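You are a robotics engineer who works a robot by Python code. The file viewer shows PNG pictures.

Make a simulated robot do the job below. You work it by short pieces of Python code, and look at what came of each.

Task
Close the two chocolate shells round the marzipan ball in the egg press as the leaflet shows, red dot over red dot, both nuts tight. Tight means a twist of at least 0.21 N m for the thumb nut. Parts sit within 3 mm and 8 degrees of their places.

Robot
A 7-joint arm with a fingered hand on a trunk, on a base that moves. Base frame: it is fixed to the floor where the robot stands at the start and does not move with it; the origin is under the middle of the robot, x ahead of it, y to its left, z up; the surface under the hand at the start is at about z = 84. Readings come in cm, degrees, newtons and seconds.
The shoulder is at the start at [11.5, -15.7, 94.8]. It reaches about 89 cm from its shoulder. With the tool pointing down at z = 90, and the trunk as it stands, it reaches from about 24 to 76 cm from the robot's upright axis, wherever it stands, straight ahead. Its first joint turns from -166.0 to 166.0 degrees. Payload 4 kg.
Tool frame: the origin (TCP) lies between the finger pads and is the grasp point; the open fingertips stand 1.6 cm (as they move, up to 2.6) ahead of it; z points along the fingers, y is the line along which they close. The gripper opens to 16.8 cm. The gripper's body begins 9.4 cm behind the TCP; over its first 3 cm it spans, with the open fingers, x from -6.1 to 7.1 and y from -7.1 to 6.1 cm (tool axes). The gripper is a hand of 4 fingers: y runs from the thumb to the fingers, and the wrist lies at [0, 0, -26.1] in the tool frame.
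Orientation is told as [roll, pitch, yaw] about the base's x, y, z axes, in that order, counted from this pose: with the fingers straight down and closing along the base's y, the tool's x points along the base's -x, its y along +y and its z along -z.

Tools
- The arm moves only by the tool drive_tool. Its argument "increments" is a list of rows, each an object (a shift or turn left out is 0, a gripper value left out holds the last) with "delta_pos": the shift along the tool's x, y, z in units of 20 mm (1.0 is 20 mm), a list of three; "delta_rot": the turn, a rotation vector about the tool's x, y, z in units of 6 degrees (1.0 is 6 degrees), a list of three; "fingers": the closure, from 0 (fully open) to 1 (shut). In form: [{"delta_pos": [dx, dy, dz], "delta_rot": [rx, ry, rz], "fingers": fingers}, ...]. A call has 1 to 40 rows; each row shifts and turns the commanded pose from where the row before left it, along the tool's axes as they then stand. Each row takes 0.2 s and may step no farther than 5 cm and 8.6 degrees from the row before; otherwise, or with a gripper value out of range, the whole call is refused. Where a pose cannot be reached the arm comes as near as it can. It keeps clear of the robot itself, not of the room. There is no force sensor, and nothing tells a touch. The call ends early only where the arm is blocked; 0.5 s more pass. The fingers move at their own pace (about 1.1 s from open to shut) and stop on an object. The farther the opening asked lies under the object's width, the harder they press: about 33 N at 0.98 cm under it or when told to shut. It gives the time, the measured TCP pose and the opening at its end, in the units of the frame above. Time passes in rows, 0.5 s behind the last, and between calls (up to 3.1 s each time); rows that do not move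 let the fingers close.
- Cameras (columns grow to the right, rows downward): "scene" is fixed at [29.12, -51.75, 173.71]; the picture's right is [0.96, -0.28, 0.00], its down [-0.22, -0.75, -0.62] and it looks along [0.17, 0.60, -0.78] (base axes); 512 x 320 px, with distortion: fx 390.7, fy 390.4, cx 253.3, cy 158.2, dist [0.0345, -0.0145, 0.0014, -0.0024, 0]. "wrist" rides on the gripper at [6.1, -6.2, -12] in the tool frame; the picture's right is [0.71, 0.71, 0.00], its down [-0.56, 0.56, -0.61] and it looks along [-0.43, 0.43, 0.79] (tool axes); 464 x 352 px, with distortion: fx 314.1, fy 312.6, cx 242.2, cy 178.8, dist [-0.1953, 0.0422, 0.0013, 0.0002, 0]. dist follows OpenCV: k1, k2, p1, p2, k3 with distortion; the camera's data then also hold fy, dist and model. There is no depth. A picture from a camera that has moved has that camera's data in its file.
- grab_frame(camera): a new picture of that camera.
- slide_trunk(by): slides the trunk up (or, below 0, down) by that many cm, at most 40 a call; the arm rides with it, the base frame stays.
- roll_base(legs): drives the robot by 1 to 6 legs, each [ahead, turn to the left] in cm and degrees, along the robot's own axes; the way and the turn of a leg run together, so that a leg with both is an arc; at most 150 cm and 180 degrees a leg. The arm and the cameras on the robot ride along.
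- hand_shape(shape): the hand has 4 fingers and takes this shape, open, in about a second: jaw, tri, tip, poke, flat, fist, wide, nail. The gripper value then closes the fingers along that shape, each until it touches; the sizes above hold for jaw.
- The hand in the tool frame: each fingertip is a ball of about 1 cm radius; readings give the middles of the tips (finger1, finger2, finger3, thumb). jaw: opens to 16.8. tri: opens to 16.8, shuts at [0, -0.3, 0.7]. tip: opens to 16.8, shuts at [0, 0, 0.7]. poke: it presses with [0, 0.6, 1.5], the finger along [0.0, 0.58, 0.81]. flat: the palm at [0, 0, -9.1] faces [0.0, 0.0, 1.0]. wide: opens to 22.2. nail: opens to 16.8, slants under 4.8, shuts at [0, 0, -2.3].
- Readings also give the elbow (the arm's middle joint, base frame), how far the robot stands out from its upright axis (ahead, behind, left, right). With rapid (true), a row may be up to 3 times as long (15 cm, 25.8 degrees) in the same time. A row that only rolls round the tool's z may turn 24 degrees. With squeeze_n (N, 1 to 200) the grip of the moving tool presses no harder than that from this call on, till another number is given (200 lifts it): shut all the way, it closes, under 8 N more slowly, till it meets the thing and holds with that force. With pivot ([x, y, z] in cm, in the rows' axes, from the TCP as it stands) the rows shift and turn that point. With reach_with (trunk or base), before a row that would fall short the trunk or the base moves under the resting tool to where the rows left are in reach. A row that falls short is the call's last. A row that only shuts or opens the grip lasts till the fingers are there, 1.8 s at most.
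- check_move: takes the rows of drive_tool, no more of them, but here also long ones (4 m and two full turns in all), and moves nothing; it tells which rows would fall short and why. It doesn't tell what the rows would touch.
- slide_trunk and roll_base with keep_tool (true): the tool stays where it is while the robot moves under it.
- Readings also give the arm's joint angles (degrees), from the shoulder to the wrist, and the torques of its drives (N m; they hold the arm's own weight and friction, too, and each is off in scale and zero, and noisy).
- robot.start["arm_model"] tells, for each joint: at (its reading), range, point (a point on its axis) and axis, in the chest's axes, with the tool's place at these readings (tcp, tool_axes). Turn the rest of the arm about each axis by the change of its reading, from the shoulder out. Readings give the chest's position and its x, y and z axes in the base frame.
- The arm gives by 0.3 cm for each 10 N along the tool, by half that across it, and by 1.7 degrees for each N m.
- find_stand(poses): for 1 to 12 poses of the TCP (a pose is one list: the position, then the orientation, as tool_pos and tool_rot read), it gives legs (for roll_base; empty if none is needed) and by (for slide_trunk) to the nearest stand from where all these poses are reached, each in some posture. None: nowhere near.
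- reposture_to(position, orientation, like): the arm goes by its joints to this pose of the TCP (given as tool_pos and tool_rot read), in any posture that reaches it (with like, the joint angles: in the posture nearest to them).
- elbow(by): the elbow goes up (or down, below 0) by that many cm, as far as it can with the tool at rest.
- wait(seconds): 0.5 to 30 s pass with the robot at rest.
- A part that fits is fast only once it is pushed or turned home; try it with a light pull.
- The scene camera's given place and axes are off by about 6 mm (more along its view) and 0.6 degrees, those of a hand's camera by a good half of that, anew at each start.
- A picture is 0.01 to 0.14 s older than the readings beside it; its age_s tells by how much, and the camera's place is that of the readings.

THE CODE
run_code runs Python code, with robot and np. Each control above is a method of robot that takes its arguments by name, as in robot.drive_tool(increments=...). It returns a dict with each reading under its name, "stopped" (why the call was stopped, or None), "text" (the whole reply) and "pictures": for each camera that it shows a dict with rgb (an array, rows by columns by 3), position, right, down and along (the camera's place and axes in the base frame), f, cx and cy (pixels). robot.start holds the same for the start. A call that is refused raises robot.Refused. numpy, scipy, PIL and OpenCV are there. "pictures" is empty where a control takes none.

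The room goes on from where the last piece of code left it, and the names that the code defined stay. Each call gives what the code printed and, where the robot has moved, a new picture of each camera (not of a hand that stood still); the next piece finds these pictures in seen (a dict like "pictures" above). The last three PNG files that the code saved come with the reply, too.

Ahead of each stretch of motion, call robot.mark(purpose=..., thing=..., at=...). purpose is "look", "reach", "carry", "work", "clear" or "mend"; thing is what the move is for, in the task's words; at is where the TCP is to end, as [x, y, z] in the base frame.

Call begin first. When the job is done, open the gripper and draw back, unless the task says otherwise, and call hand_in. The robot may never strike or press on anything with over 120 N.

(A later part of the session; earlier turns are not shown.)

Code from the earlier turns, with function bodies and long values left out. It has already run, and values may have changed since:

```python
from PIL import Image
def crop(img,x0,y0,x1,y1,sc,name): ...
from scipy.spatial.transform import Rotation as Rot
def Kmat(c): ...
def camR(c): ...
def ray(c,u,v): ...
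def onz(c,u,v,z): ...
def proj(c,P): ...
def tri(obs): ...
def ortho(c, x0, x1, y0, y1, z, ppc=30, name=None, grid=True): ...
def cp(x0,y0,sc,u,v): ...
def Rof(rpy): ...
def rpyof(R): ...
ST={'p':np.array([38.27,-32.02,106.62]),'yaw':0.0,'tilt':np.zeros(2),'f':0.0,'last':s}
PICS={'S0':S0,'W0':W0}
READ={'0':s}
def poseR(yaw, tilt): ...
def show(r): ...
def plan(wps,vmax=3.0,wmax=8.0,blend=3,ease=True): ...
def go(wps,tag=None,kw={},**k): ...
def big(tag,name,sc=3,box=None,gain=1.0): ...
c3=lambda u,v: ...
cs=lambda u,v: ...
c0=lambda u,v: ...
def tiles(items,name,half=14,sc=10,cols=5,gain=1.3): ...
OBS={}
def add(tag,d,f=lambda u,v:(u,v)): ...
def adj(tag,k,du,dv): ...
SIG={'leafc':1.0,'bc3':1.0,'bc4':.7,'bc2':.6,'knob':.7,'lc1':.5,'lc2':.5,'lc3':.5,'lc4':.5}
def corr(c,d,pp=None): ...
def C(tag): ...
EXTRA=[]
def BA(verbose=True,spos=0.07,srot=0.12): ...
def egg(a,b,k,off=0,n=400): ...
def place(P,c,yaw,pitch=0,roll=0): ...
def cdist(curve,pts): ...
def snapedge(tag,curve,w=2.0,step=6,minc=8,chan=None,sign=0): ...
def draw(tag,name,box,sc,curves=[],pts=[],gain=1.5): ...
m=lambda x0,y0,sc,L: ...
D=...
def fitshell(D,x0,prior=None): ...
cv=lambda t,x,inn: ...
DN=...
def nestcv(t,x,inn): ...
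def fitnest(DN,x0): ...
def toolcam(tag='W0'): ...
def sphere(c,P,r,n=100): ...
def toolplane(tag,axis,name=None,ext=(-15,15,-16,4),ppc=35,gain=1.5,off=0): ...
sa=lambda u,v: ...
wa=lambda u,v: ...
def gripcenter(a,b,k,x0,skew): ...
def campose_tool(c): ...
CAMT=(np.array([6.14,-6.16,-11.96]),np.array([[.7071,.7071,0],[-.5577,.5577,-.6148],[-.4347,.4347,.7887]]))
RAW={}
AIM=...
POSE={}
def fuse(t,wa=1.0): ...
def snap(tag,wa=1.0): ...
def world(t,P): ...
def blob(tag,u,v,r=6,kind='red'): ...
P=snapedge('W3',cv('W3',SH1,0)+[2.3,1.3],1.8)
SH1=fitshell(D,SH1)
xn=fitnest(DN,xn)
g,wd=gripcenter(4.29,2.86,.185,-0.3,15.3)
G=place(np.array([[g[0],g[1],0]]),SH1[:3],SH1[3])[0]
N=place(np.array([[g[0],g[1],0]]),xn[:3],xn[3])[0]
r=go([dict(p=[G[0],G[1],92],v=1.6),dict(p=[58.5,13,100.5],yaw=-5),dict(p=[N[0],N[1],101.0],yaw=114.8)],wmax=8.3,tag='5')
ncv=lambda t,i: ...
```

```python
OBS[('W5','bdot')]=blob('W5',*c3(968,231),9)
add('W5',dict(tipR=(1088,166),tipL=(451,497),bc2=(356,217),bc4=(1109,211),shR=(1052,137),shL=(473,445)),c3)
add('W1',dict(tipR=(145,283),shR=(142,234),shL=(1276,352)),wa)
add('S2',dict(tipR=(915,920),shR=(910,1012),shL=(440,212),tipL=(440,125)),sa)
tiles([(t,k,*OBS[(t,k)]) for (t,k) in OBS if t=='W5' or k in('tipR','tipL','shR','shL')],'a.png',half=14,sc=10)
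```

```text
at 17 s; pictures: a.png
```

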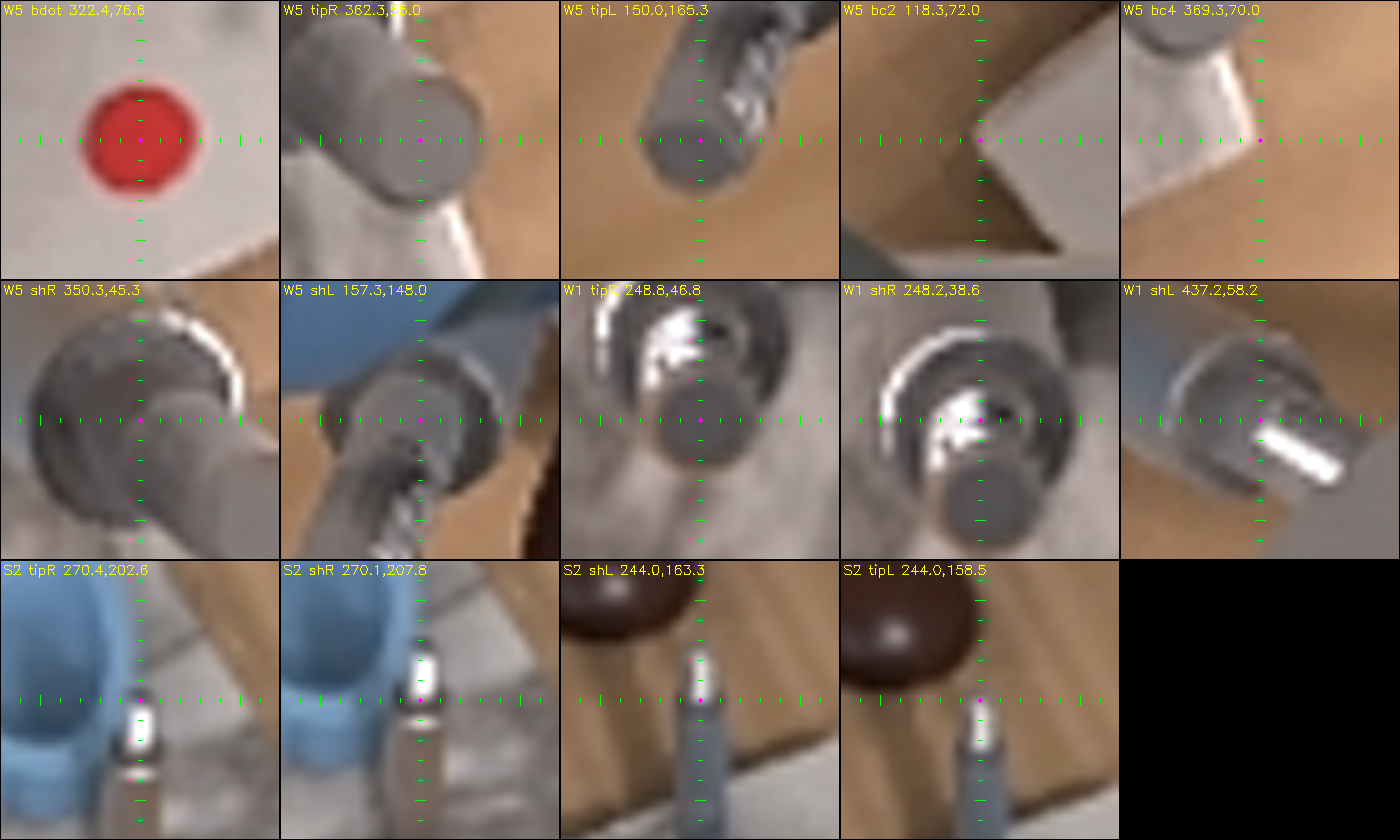

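```python
adj('W5','tipR',-.2,0.2);adj('W5','tipL',-.2,0);adj('W5','bc2',-.9,-.4);adj('W5','bc4',0,0.2);adj('W5','shR',-.3,0);adj('W5','shL',-.7,0);adj('W1','shR',-.2,0.3);adj('W1','shL',-.7,-.4)
SIG.update(shR=.6,shL=.6,tipL=.4,tipR=.4)
# level lid, posts of equal height
EXTRA[:]=[lambda w,sn,pp,P:np.array([P['tipR'][2]-P['tipL'][2],P['shR'][2]-P['shL'][2],P['lholeR'][2]-P['lholeL'][2],P['ldot'][2]-P['lholeR'][2],P['lc1'][2]-P['lholeL'][2],P['lc2'][2]-P['lholeL'][2],P['lc3'][2]-P['lholeR'][2],P['lc4'][2]-P['lholeR'][2],P['nutA'][2]-P['nutB'][2],P['bc2'][2]-P['bdot'][2],P['bc3'][2]-P['bdot'][2],P['bc4'][2]-P['bdot'][2]])/0.04,
 lambda w,sn,pp,P:np.r_[P['tipR'][:2]-P['shR'][:2],P['tipL'][:2]-P['shL'][:2],np.linalg.norm(P['tipR']-P['tipL'])-np.linalg.norm(P['lholeR']-P['lholeL'])]/0.02]
PT=BA(spos=0.05,srot=0.08)
xn=fitnest(DN,xn); SH1=fitshell(D,SH1)
draw('W5','a.png',(150,0,400,230),5,[ncv('W5',0),ncv('W5',1)]);
```

```text
cost 20.544425254070735 n 81
W [-0.13  0.17  0.19 -0.21 -0.07 -0.06] sd [0.06 0.17 0.21 0.14 0.12 0.12]
S [ 0.    0.13 -1.12 -0.03 -0.2   0.25] sd [0.35 0.38 0.31 0.22 0.2  0.18]
W0 [-0.01 -0.02 -0.02 -0.03  0.01 -0.01]
W1 [ 0.03  0.03 -0.01  0.01 -0.01  0.03]
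W2 [ 0.    0.04  0.02  0.01 -0.04 -0.  ]
W3 [-0.01 -0.07 -0.01 -0.01  0.03 -0.02]
W5 [-0.01  0.01  0.02 -0.    0.    0.  ]
ball [ 55.83 -17.63  86.83] [0.06 0.07 0.28]
bc2 [49.24 11.08 87.12] [0.06 0.08 0.29]
bc3 [52.43 -7.56 87.12] [0.1  0.1  0.29]
bc4 [41.79 -9.31 87.11] [0.07 0.07 0.29]
bdot [42.52 -5.17 87.12] [0.05 0.05 0.29]
knob [66.16 -1.21 90.15] [0.09 0.08 0.29]
lc1 [65.46  7.62 88.13] [0.06 0.06 0.29]
lc2 [62.72  6.94 88.12] [0.06 0.06 0.29]
lc3 [66.74 -9.95 88.11] [0.09 0.08 0.29]
lc4 [69.41 -9.33 88.14] [0.1  0.09 0.29]
ldot [67.22 -5.5  88.15] [0.07 0.07 0.29]
leafc [78.25  5.74 84.46] [0.21 0.11 0.34]
leafdot1 [79.64  9.38 88.49] [0.13 0.07 0.3 ]
leafdot2 [80.48 10.02 90.17] [0.13 0.07 0.3 ]
lholeL [64.41  6.04 88.12] [0.06 0.05 0.28]
lholeR [67.85 -8.34 88.13] [0.07 0.07 0.29]
nutA [ 55.63 -22.65  86.87] [0.13 0.11 0.33]
nutB [ 65.35 -22.04  86.87] [0.17 0.12 0.33]
shL [44.25  8.17 93.87] [0.05 0.05 0.28]
shR [46.79 -6.4  93.86] [0.04 0.04 0.28]
tipL [44.25  8.16 96.05] [0.05 0.05 0.28]
tipR [46.79 -6.4  96.06] [0.04 0.04 0.28]
big {('S2', 'bc3'): [0.2, 0.9], ('W0', 'bc3'): [0.1, 1.3], ('W0', 'bc4'): [-0.0, 1.1], ('W0', 'lc3'): [-0.2, 1.4]}
[ 45.524   0.854  89.328 -80.525   3.978   2.673   0.194   0.859] 0.32338754386459484
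[ 61.156  15.639  88.038 116.827  -0.474  -2.688   4.271   2.827   0.187
   0.386] 
 sd [0.01 0.01 0.03 0.33 0.43 0.58 0.01 0.01 0.   0.01] rms 0.22592838023168416
at 17 s; pictures: a.png
```

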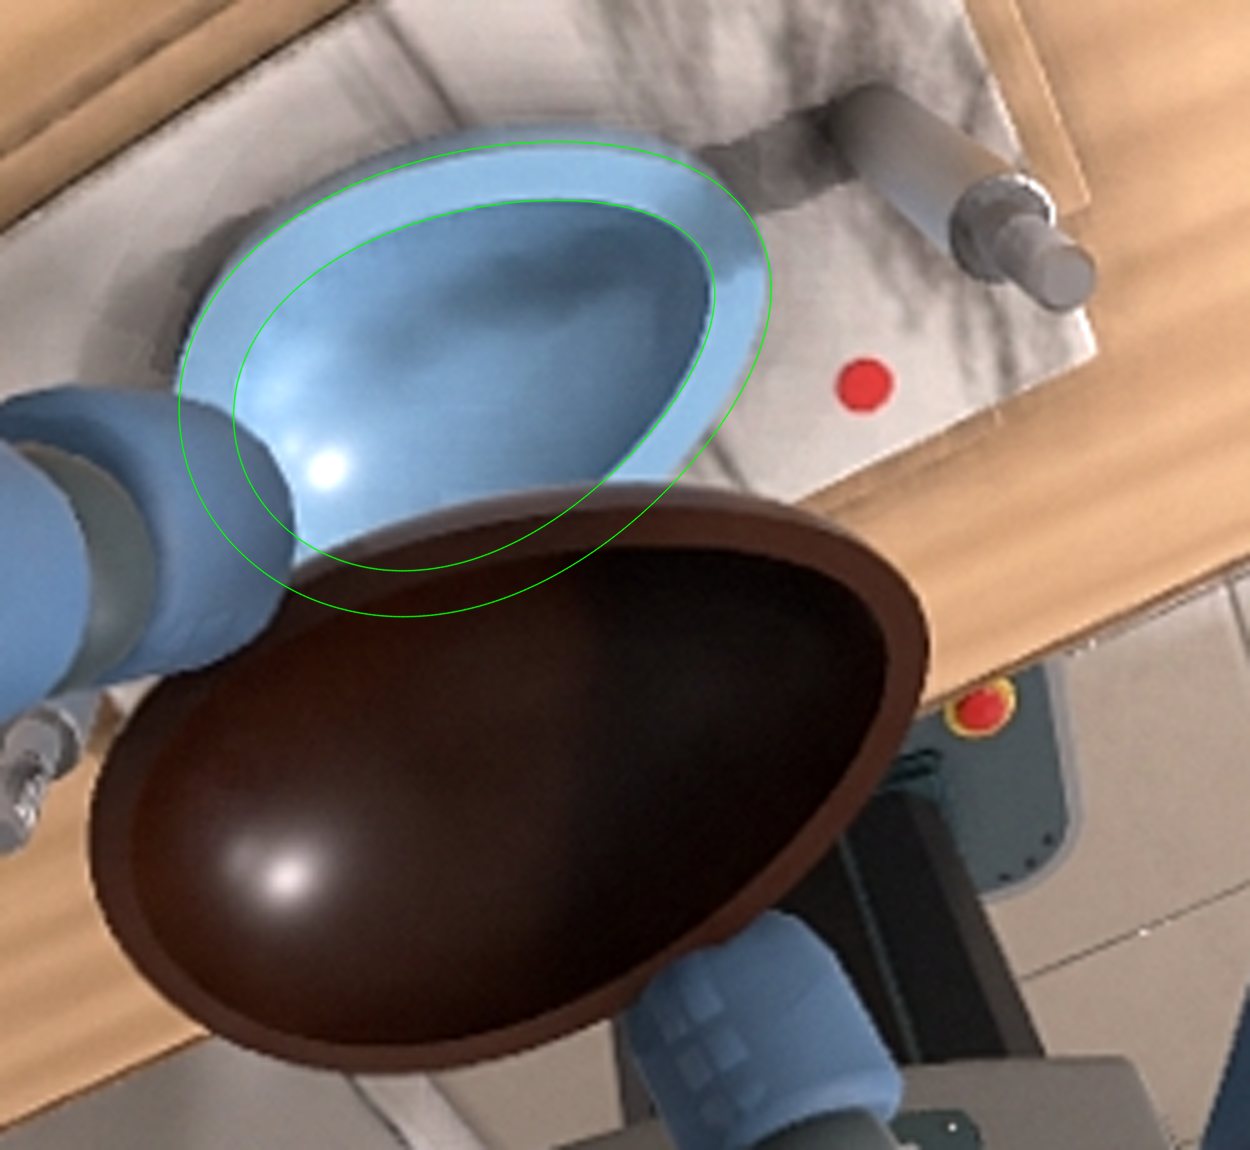

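```python
P=snapedge('W5',ncv('W5',1),1.5,minc=8); DN[('W5',1)]=P[(P[:,1]<92)&(P[:,0]>205)]
xn=fitnest(DN,xn)
DIM=np.array([4.27,2.84,.187,.386])
def carry_pose(x,t0,t1):
    p0,Ra=POSE[t0];p1,Rb=POSE[t1]; Q=Rb@Ra.T
    R=Q@Rot.from_euler('xyz',[x[5],x[4],x[3]],degrees=True).as_matrix(); e=Rot.from_matrix(R).as_euler('xyz',degrees=True)
    return np.r_[p1+Q@(x[:3]-p0),e[2],e[1],e[0],x[6:]]
x=carry_pose(SH1,'4','5'); print(np.round(x,2))
def rimfit(tag,x,outer_sel=None,inner_sel=None,ws=(4,2,1.5),minc=4,sdim=[.02,.02,.005,.01]):
    for w in ws:
        Dd={}
        P=snapedge(tag,cv(tag,x,1),w,minc=minc,step=4,chan=[1,0.5,0.3],sign=0); Dd[(tag,1)]=P[inner_sel(P)] if inner_sel else P
        if outer_sel:
            P=snapedge(tag,cv(tag,x,0),w,step=4); Dd[(tag,0)]=P[outer_sel(P)]
        x=fitshell(Dd,x,prior=lambda x:(x[6:]-DIM)/np.array(sdim))
    return x,Dd
fing=lambda P:(np.linalg.norm(P-[300,205],axis=1)>30)&(np.linalg.norm(P-[180,110],axis=1)>31)
x5,D5=rimfit('W5',x,outer_sel=lambda P:fing(P)&((P-[250,150])@[0.3,0.95]>0),inner_sel=fing,ws=(3,2,1.5))
draw('W5','a.png',(150,80,350,230),6,[cv('W5',x5,0),cv('W5',x5,1)],list(D5.values()));
draw('S5','b.png',(230,145,285,200),14,[cv('S5',x5,0)],gain=2);
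print('tcp',POSE['5'][0],rpyof(POSE['5'][1]))
```

```text
[ 45.529   0.892  89.252 -80.472   3.974   2.68    0.188   0.87 ] 0.32149641130727713
[ 45.2    0.79 100.64 -80.47  -0.71  -2.93   4.27   2.83   0.19   0.39]
[ 45.279   0.804 100.672 -79.975   0.591  -1.778   4.263   2.848   0.173
   0.392] 
 sd [0.04 0.02 0.07 0.56 0.61 0.78 0.02 0.02 0.   0.01] rms 0.3274837300450128
[ 45.268   0.8   100.658 -80.129   0.863  -1.443   4.26    2.854   0.176
   0.389] 
 sd [0.04 0.02 0.07 0.56 0.61 0.85 0.02 0.02 0.   0.01] rms 0.21782358167787869
[ 45.267   0.8   100.658 -80.094   0.862  -1.375   4.26    2.855   0.176
   0.389] 
 sd [0.04 0.02 0.07 0.56 0.61 0.86 0.02 0.02 0.   0.01] rms 0.2155393560279058
tcp [ 45.3476171    1.04749458 101.04631591] [2.22274191e-01 9.99847343e-02 1.14705647e+02]
at 17 s; pictures: a.png, b.png
```

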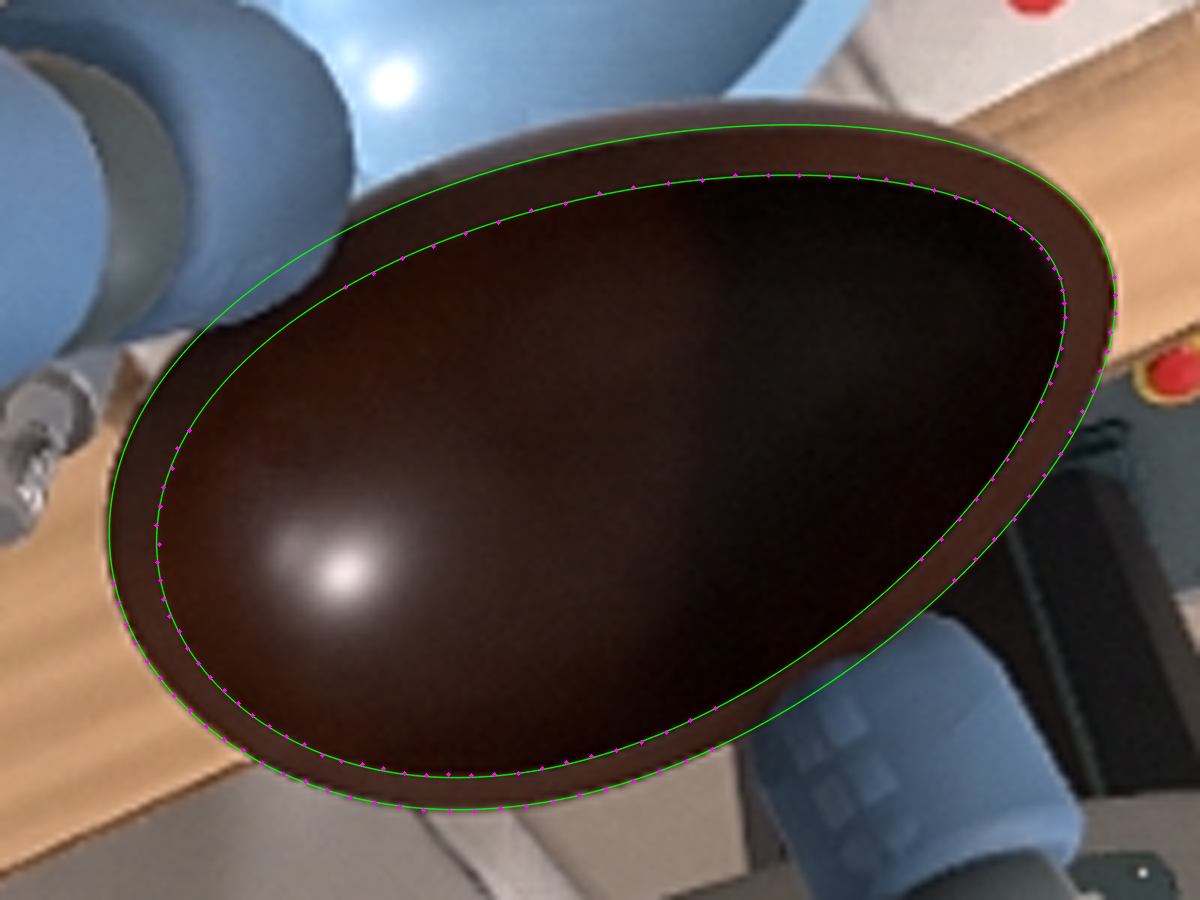

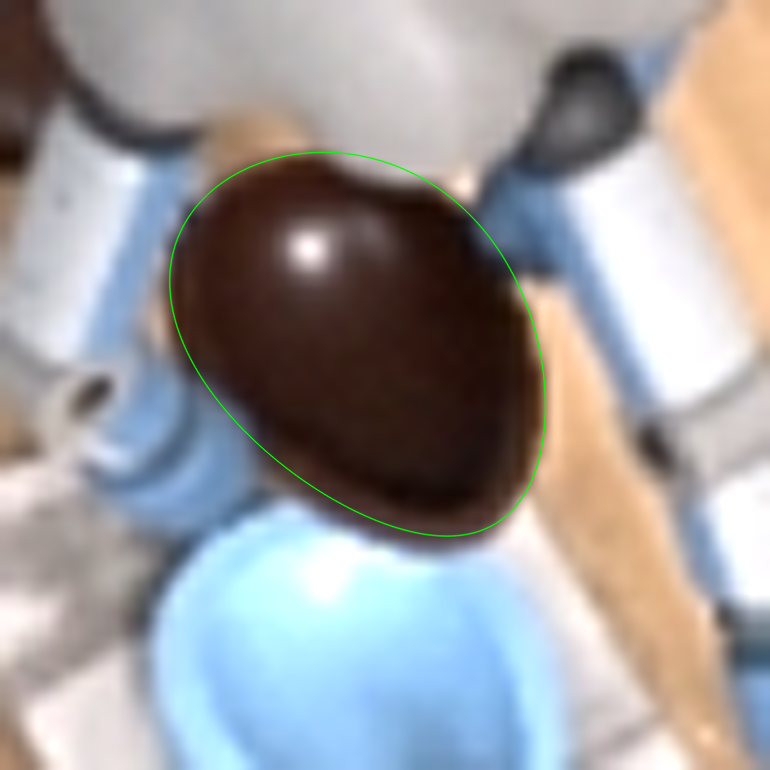

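```python
robot.mark(purpose='carry',thing='lower chocolate shell',at=[45.56,1.16,90.95])
r=go([dict(p=[45.54,1.18,97.5],yaw=115.2,v=2.0),dict(p=[45.55,1.17,92.3],v=1.8),dict(p=[45.56,1.16,90.95],v=0.6)],tag='6')
x6=carry_pose(x5,'5','6')
draw('W6','a.png',(0,0,464,352),3,[ncv('W6',0),cv('W6',x6,0),cv('W6',x6,1)]);big('S6','b.png',8,(200,130,320,250),gain=1.3)
print(np.round(x6,2))
```

```text
rows 9 aim [ 45.56   1.16  90.95 115.2    0.     0.     1.  ]
stopped: None | t 19.6 pos [45.54, 1.2, 90.98] rot [0.1, 0.0, 115.1] gap 5.57
 tips [[10.75, -0.01, -0.11], [-0.03, 3.73, 0.74], [-10.71, -0.01, -0.01], [0.03, -3.53, 0.6]]
 q [121.4, -132.6, 58.6, 31.4, -49.5, 90.0, -144.5] 
 tq [-0.68, 0.7, -17.0, -5.66, 0.04, -0.26, -0.05] elbow [20.93, -9.17, 113.67] trunk [-51.2, 7.8]
 campose [45.61  1.28 90.84] [-1.2000e-01 -2.0000e-02  1.1511e+02]
[ 45.49   0.97  90.53 -79.66   1.02  -1.18   4.26   2.86   0.18   0.39]
at 20 s; pictures: scene, wrist, a.png, b.png
```

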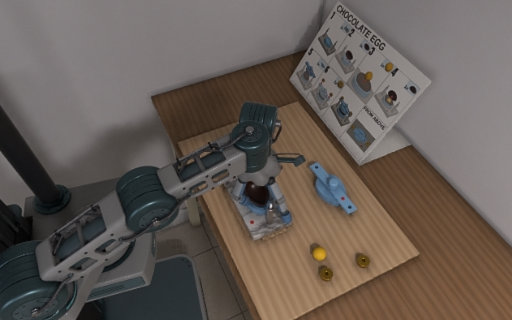

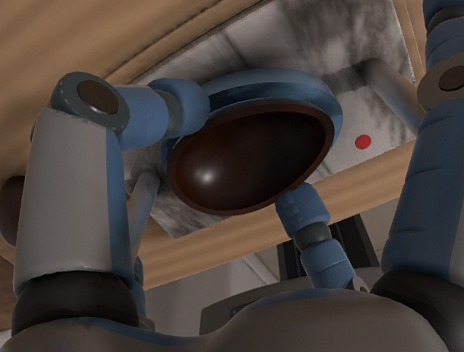

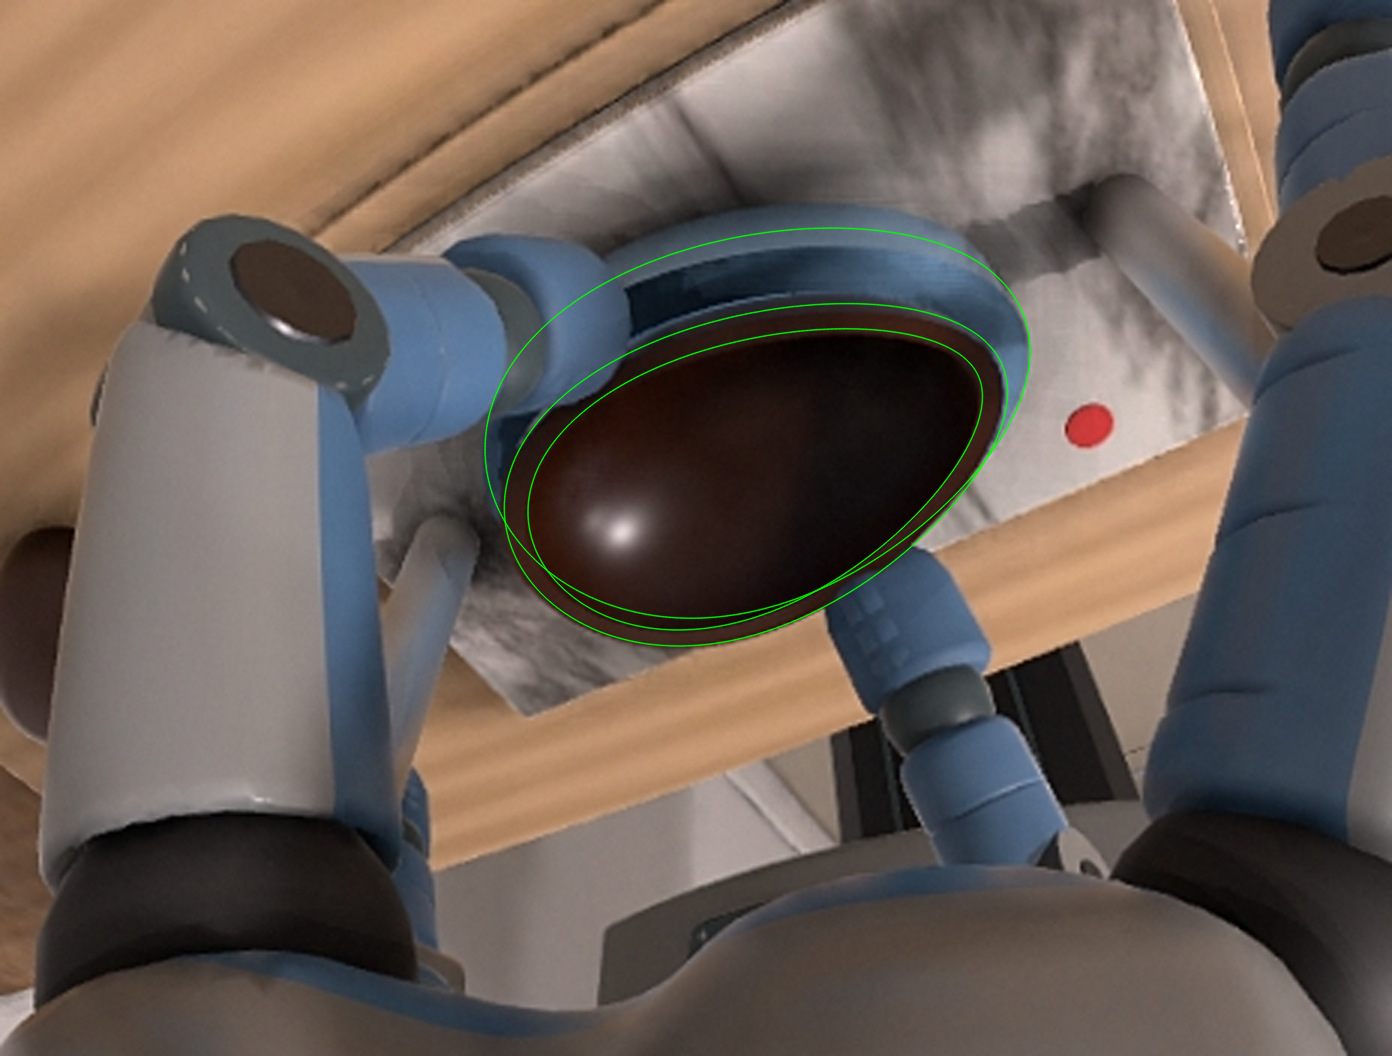

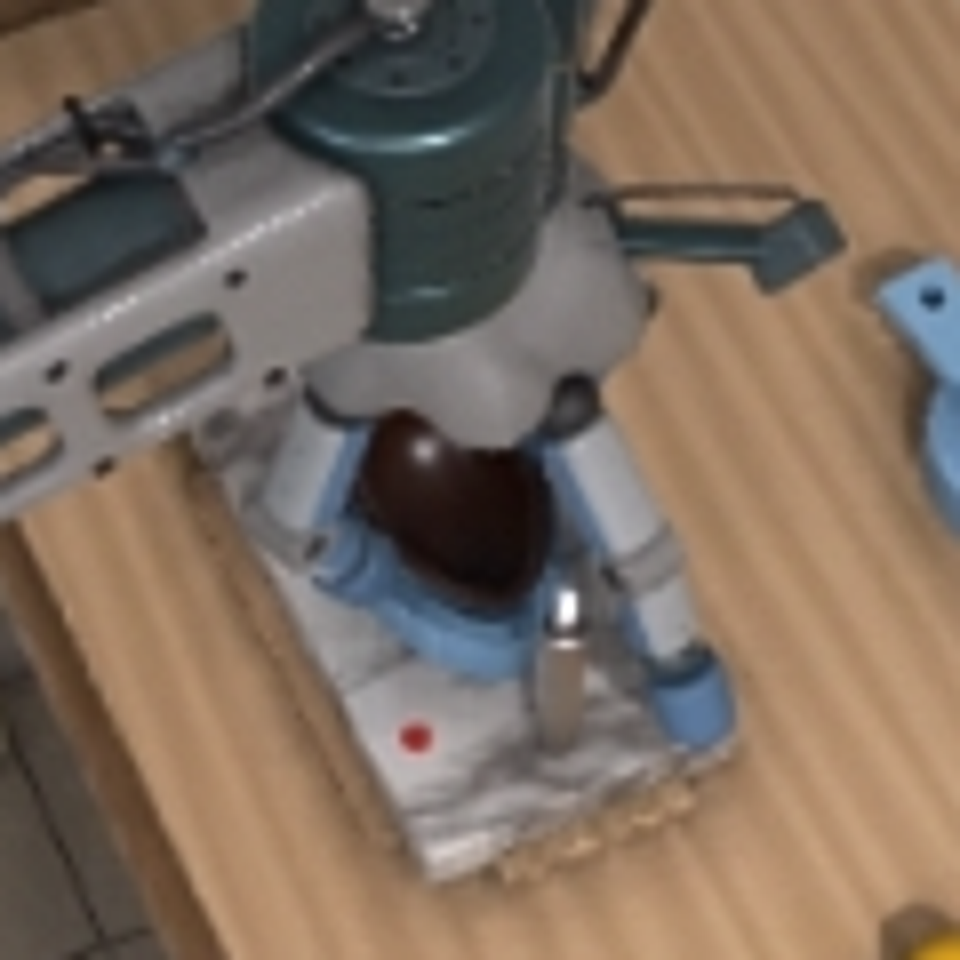

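```python
robot.mark(purpose='clear',thing='lower chocolate shell',at=[45.56,1.16,99])
r=go([dict(f=0.57,n=3),dict(p=[45.56,1.16,92.5],v=1.2),dict(p=[45.56,1.16,99],v=2.6)],blend=2,tag='7')
draw('W7','a.png',(0,0,464,352),3,[ncv('W7',0),cv('W7',x6,0),cv('W7',x6,1)]);big('S7','b.png',8,(200,130,320,250),gain=1.3)
```

```text
rows 8 aim [ 45.56   1.16  99.   115.2    0.     0.     0.57]
stopped: None | t 21.7 pos [45.57, 1.17, 98.96] rot [0.0, 0.0, 115.2] gap 7.2
 tips [[12.25, 0.02, -1.28], [-0.02, 4.48, 0.62], [-12.34, -0.03, -1.32], [-0.02, -4.46, 0.63]]
 q [98.6, -114.5, 37.6, 52.5, -45.2, 89.9, -144.0] 
 tq [-0.36, 0.86, -14.81, -5.99, 0.06, 0.05, -0.08] elbow [21.58, -11.46, 121.21] trunk [-51.2, 7.8]
 campose [45.64  1.19 98.92] [-6.0000e-02 -3.0000e-02  1.1519e+02]
at 22 s; pictures: scene, wrist, a.png, b.png
```

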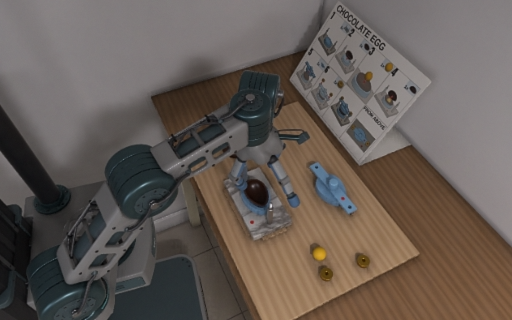

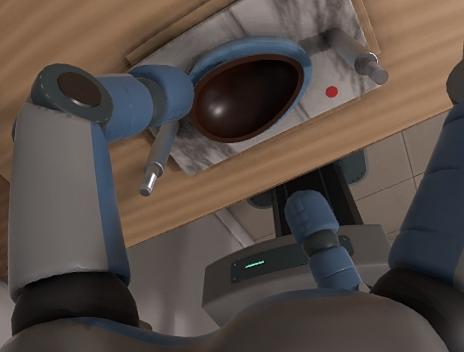

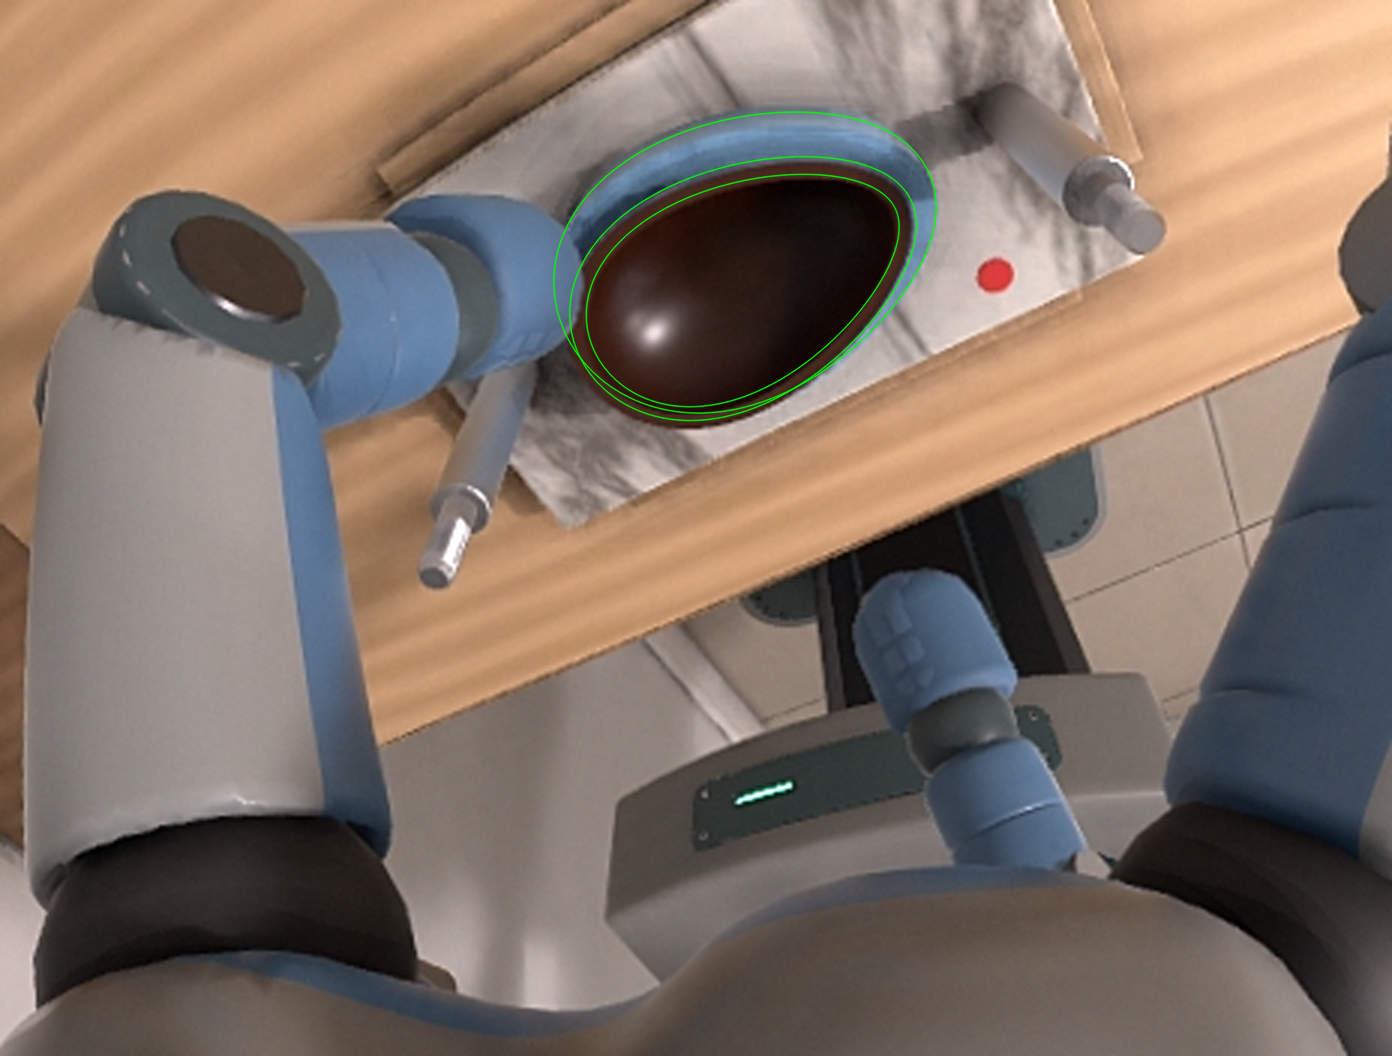

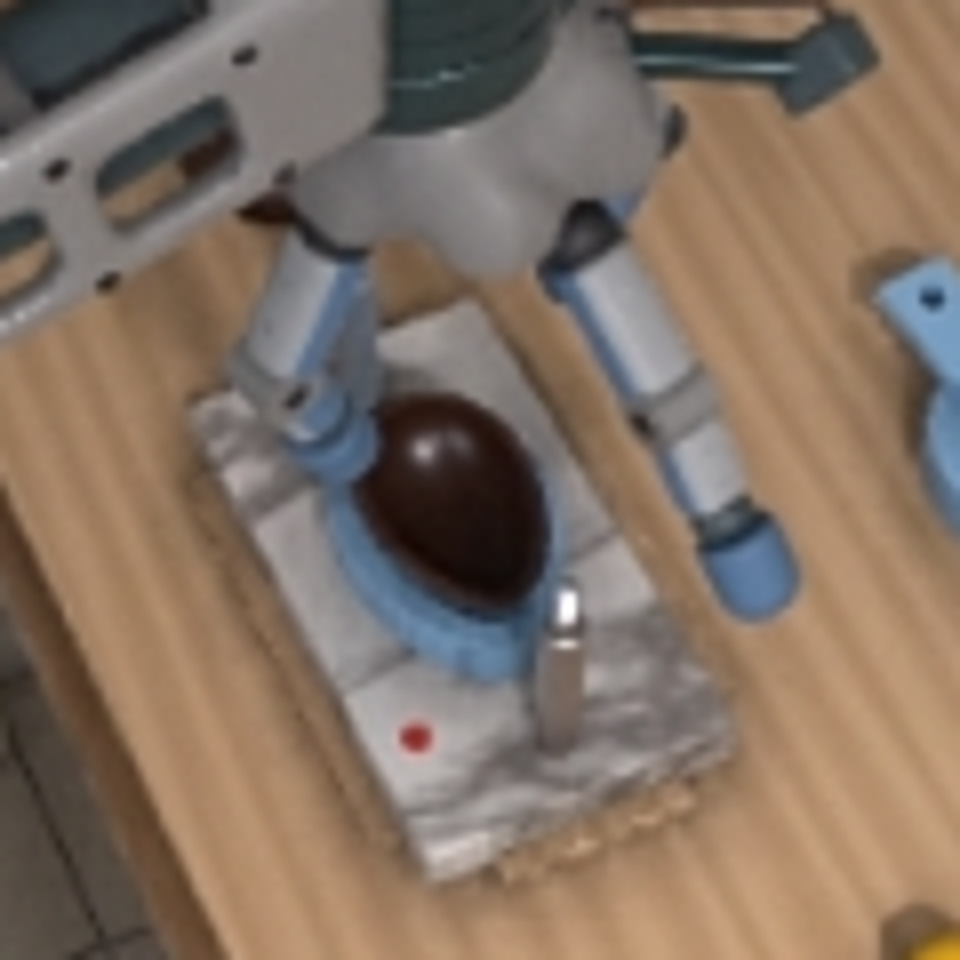

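```python
OBS[('W7','bdot')]=blob('W7',*c3(995,275),9);OBS[('W6','bdot')]=blob('W6',*c3(1089,425),11)
add('W7',dict(tipR=(1144,231),tipL=(435,572),shL=(461,506),shR=(1100,191),bc1=(570,528)),c3); add('W6',dict(bc1=(527,716)),c3)
SIG['bc1']=.6
PT=BA(verbose=False,spos=0.05,srot=0.08); print({k:np.round(PT[k],2) for k in('tipR','tipL','ball','bdot')})
xn=fitnest(DN,xn)
x=x6.copy(); x[0]-=0.1
x7,D7=rimfit('W7',x,outer_sel=lambda P:((P-[248,98])@[0.4,0.9]>0)&(P[:,0]>200),inner_sel=lambda P:P[:,0]>198)
draw('W7','a.png',(170,25,330,155),7,[ncv('W7',0),cv('W7',x7,0),cv('W7',x7,1)],list(D7.values()));
draw('S7','b.png',(232,170,280,222),14,[cv('S7',x7,0)],gain=1.5);
a=draw('W0',None,(205,190,250,235),12,[sphere(C('W0'),PT['ball'],1.6)],gain=1.2);b=draw('W1',None,(100,68,145,113),12,[sphere(C('W1'),PT['ball'],1.6)],gain=1.2)
Image.fromarray(np.hstack([a,b])).save('c.png')
```

```text
cost 28.1671036725028 n 96
W [-0.13  0.13  0.17 -0.15 -0.14 -0.05] sd [0.05 0.16 0.21 0.12 0.11 0.12]
S [-0.01  0.08 -1.14 -0.03 -0.17  0.25] sd [0.35 0.37 0.3  0.21 0.2  0.17]
big {('S2', 'bc3'): [0.1, 0.8], ('W0', 'bc3'): [0.2, 1.5], ('W0', 'bc4'): [0.0, 1.2], ('W0', 'lc3'): [-0.2, 1.4]}
{'tipR': array([46.74, -6.4 , 96.18]), 'tipL': array([44.21,  8.16, 96.18]), 'ball': array([ 55.8 , -17.59,  86.85]), 'bdot': array([42.45, -5.18, 87.23])}
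[ 45.482   0.878  89.376 -80.481   3.96    2.672   0.188   0.867] 0.3271691343796826
[ 44.878   0.97   89.467 -83.912   9.449  -1.838   4.266   2.848   0.19
   0.118] 
 sd [0.06 0.04 0.14 1.54 2.47 1.66 0.02 0.02 0.01 0.02] rms 1.4069027373163459
[ 4.4731e+01  9.3400e-01  8.9206e+01 -8.3580e+01  1.0659e+01 -6.4500e-01
  4.2690e+00  2.8420e+00  2.3000e-01  3.0000e-02] 
 sd [0.05 0.03 0.12 1.07 1.69 1.42 0.02 0.02 0.01 0.01] rms 1.4585165790496923
[ 4.4710e+01  9.1300e-01  8.9166e+01 -8.3225e+01  1.0671e+01  1.1000e-02
  4.2710e+00  2.8390e+00  2.4300e-01  1.0000e-02] 
 sd [0.05 0.03 0.12 1.   1.57 1.35 0.02 0.02 0.01 0.01] rms 1.447507700572022
at 22 s; pictures: a.png, b.png, c.png
```

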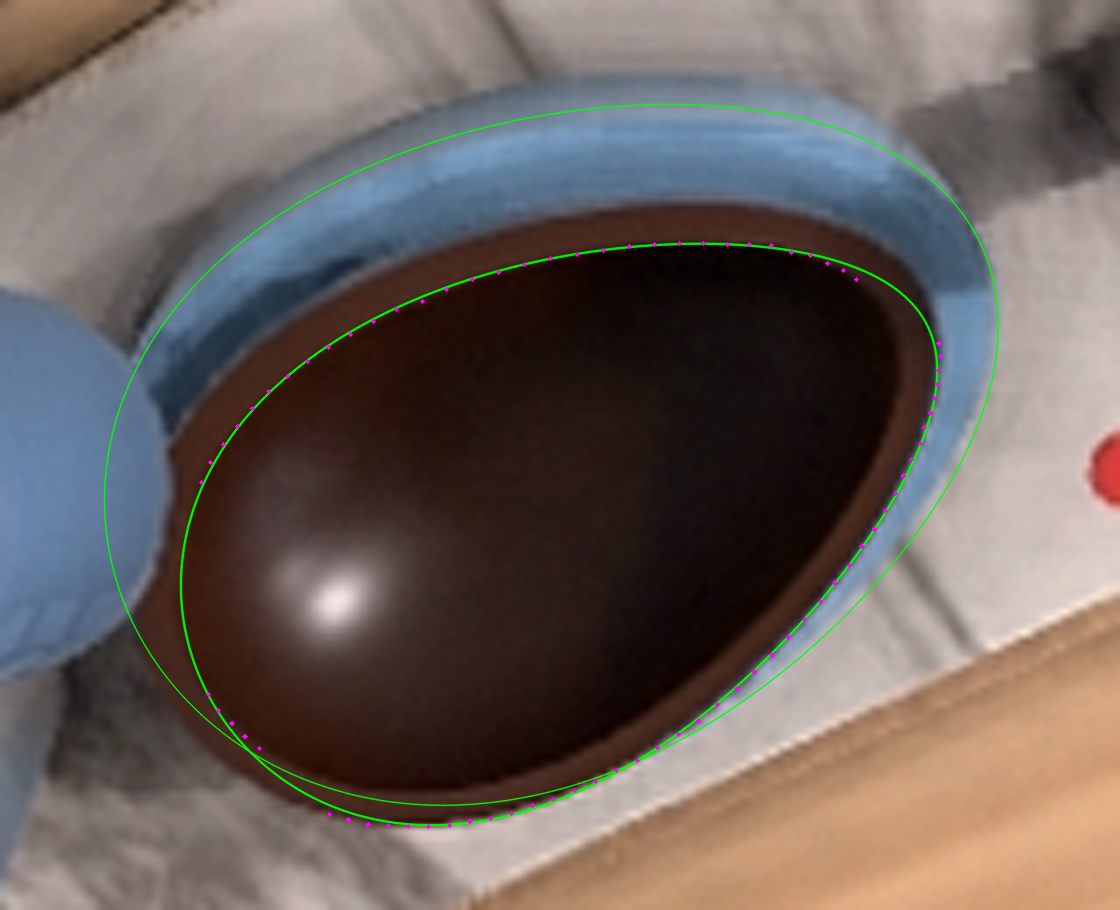

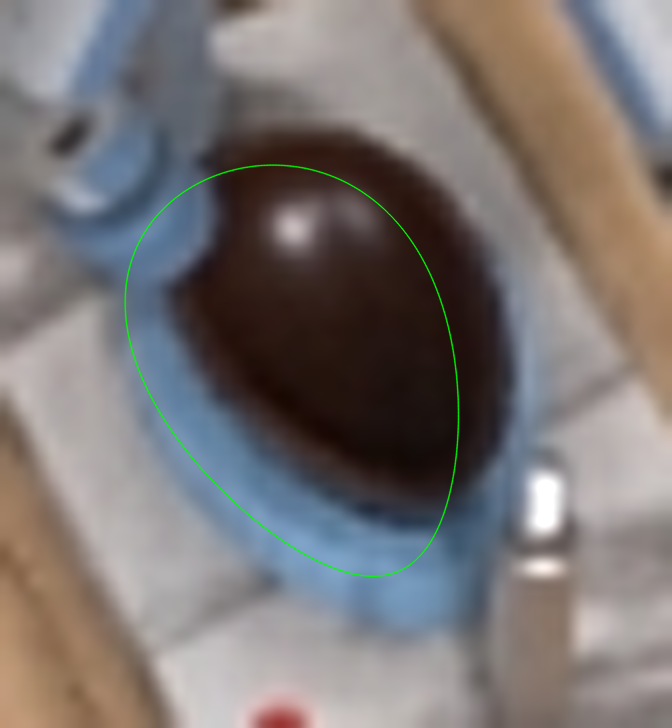

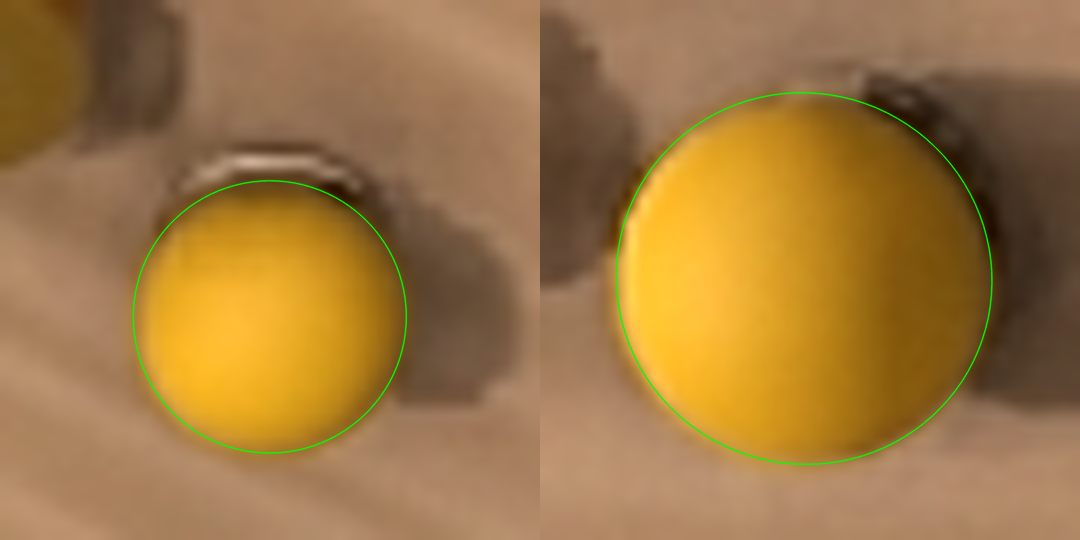

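```python
pr=lambda x:(x[6:]-DIM)/np.array([.02,.02,.005,.01])
D7={('W7',1):m(170,25,7,[(205,480),(270,390),(400,305),(560,258),(700,243),(830,262),(890,320),(898,400),(860,510),(770,630),(640,735),(500,785),(380,788),(260,748),(205,690)]),
    ('W7',0):m(170,25,7,[(200,405),(300,305),(450,238),(680,203),(850,230),(938,350),(900,490),(780,650),(620,770),(430,826),(250,785),(150,675)])}
x7=fitshell(D7,x6,pr)
D7[('W7',1)]=snapedge('W7',cv('W7',x7,1),1.0,minc=4,step=4,chan=[1,.5,.3],sign=1)
P=snapedge('W7',cv('W7',x7,0),1.0,step=4,minc=15);D7[('W7',0)]=P[P[:,0]>198]
P=snapedge('S7',cv('S7',x7,0),1.2,step=6,minc=25);D7[('S7',0)]=P[(P[:,0]>250)&(P[:,1]<200)&((P-[256,193])@[0.7,-0.7]>0)]
x7=fitshell(D7,x7,pr)
draw('W7','a.png',(170,25,330,155),7,[ncv('W7',0),cv('W7',x7,0),cv('W7',x7,1)],[D7[('W7',0)],D7[('W7',1)]]);
draw('S7','b.png',(232,170,280,222),14,[cv('S7',x7,0)],[D7[('S7',0)]],gain=1.5);
```

```text
[ 45.441   1.004  90.497 -79.742   4.338  -2.871   4.265   2.849   0.183
   0.385] 
 sd [0.06 0.04 0.19 1.99 3.44 2.27 0.02 0.02 0.01 0.01] rms 0.6696935017523886
[ 45.518   1.043  90.708 -76.999   0.637  -0.413   4.275   2.84    0.187
   0.381] 
 sd [0.02 0.02 0.06 0.58 1.03 0.87 0.01 0.02 0.   0.01] rms 0.17264992059050122
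at 22 s; pictures: a.png, b.png
```

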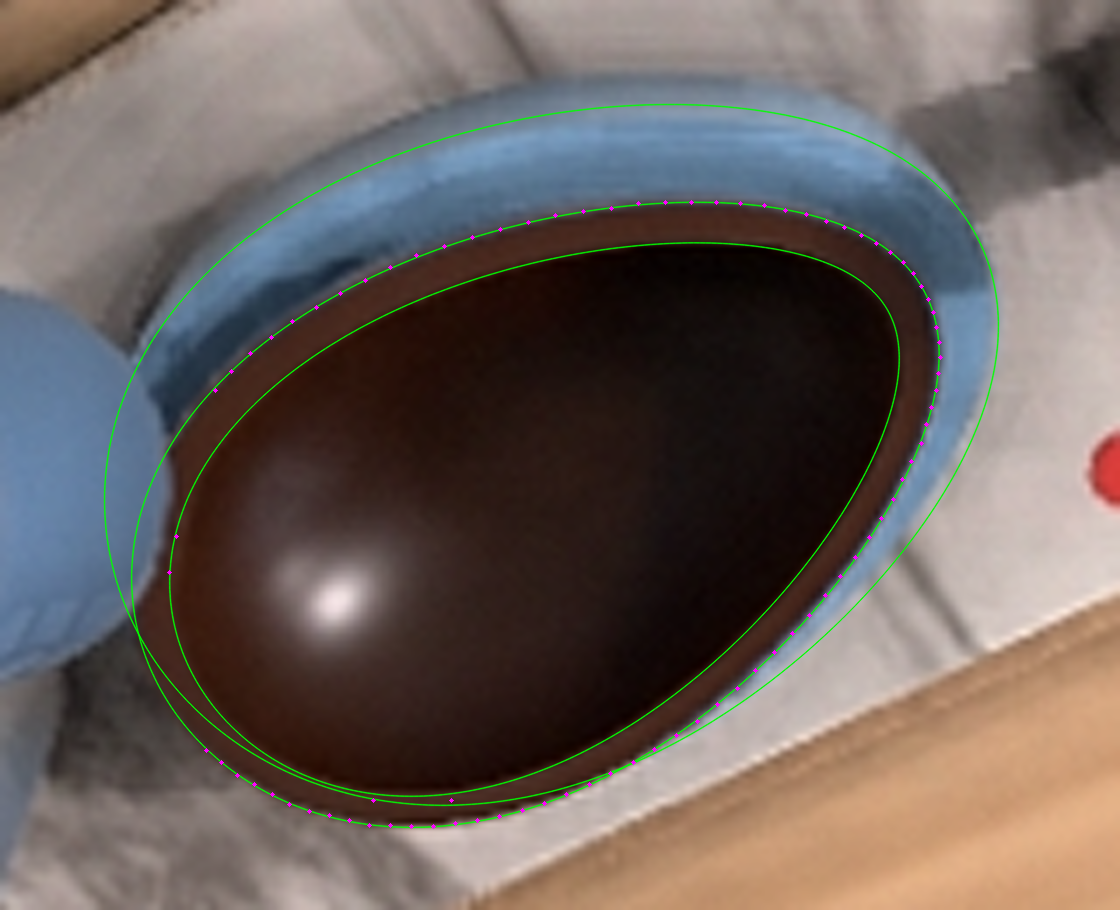

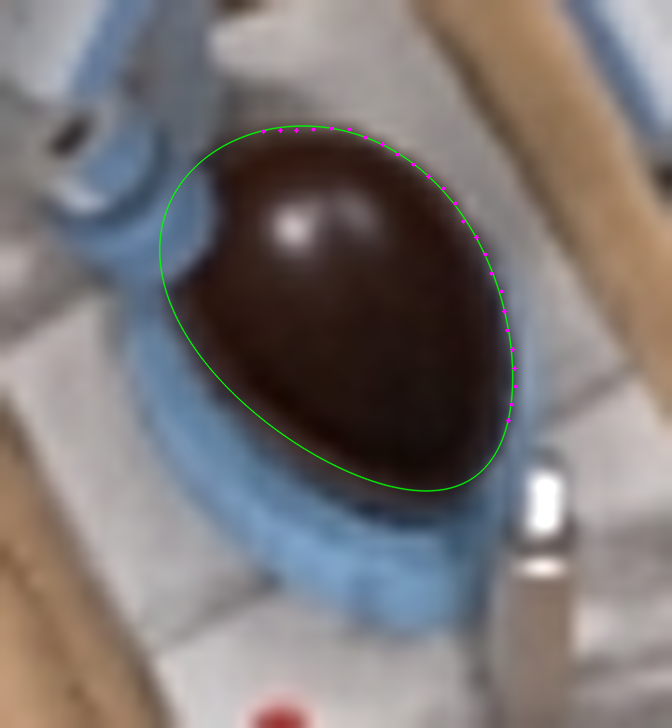

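```python
B=PT['ball']
robot.mark(purpose='reach',thing='marzipan ball',at=[B[0],B[1],87.95])
r=go([dict(p=[52.5,-11.5,98.8],yaw=84,f=0.62),dict(p=[B[0],B[1],92.5],yaw=72,f=0.66,v=2.5)],tag='8')
draw('W8','a.png',(0,0,464,352),3,[sphere(C('W8'),B,1.6)]+[sphere(toolcam(),p,1.0) for p in r['fingertips']]);big('S8','b.png',5,(190,110,400,320),gain=1.3)
```

```text
rows 11 aim [ 55.8  -17.59  92.5   72.     0.     0.     0.66]
stopped: None | t 24.3 pos [55.67, -17.85, 92.42] rot [0.2, 0.2, 71.8] gap 5.59
 tips [[12.42, 0.0, -1.33], [0.02, 3.84, 0.74], [-12.34, -0.03, -1.32], [-0.06, -3.78, 0.71]]
 q [94.2, -88.3, 55.1, 34.9, -33.4, 90.3, -134.3] 
 tq [0.27, -0.08, -16.6, -6.45, -0.09, 0.02, -0.05] elbow [28.18, -19.02, 114.87] trunk [-51.2, 7.8]
 campose [ 55.75 -17.89  92.33] [ 0.19  0.25 71.82]
at 24 s; pictures: scene, wrist, a.png, b.png
```

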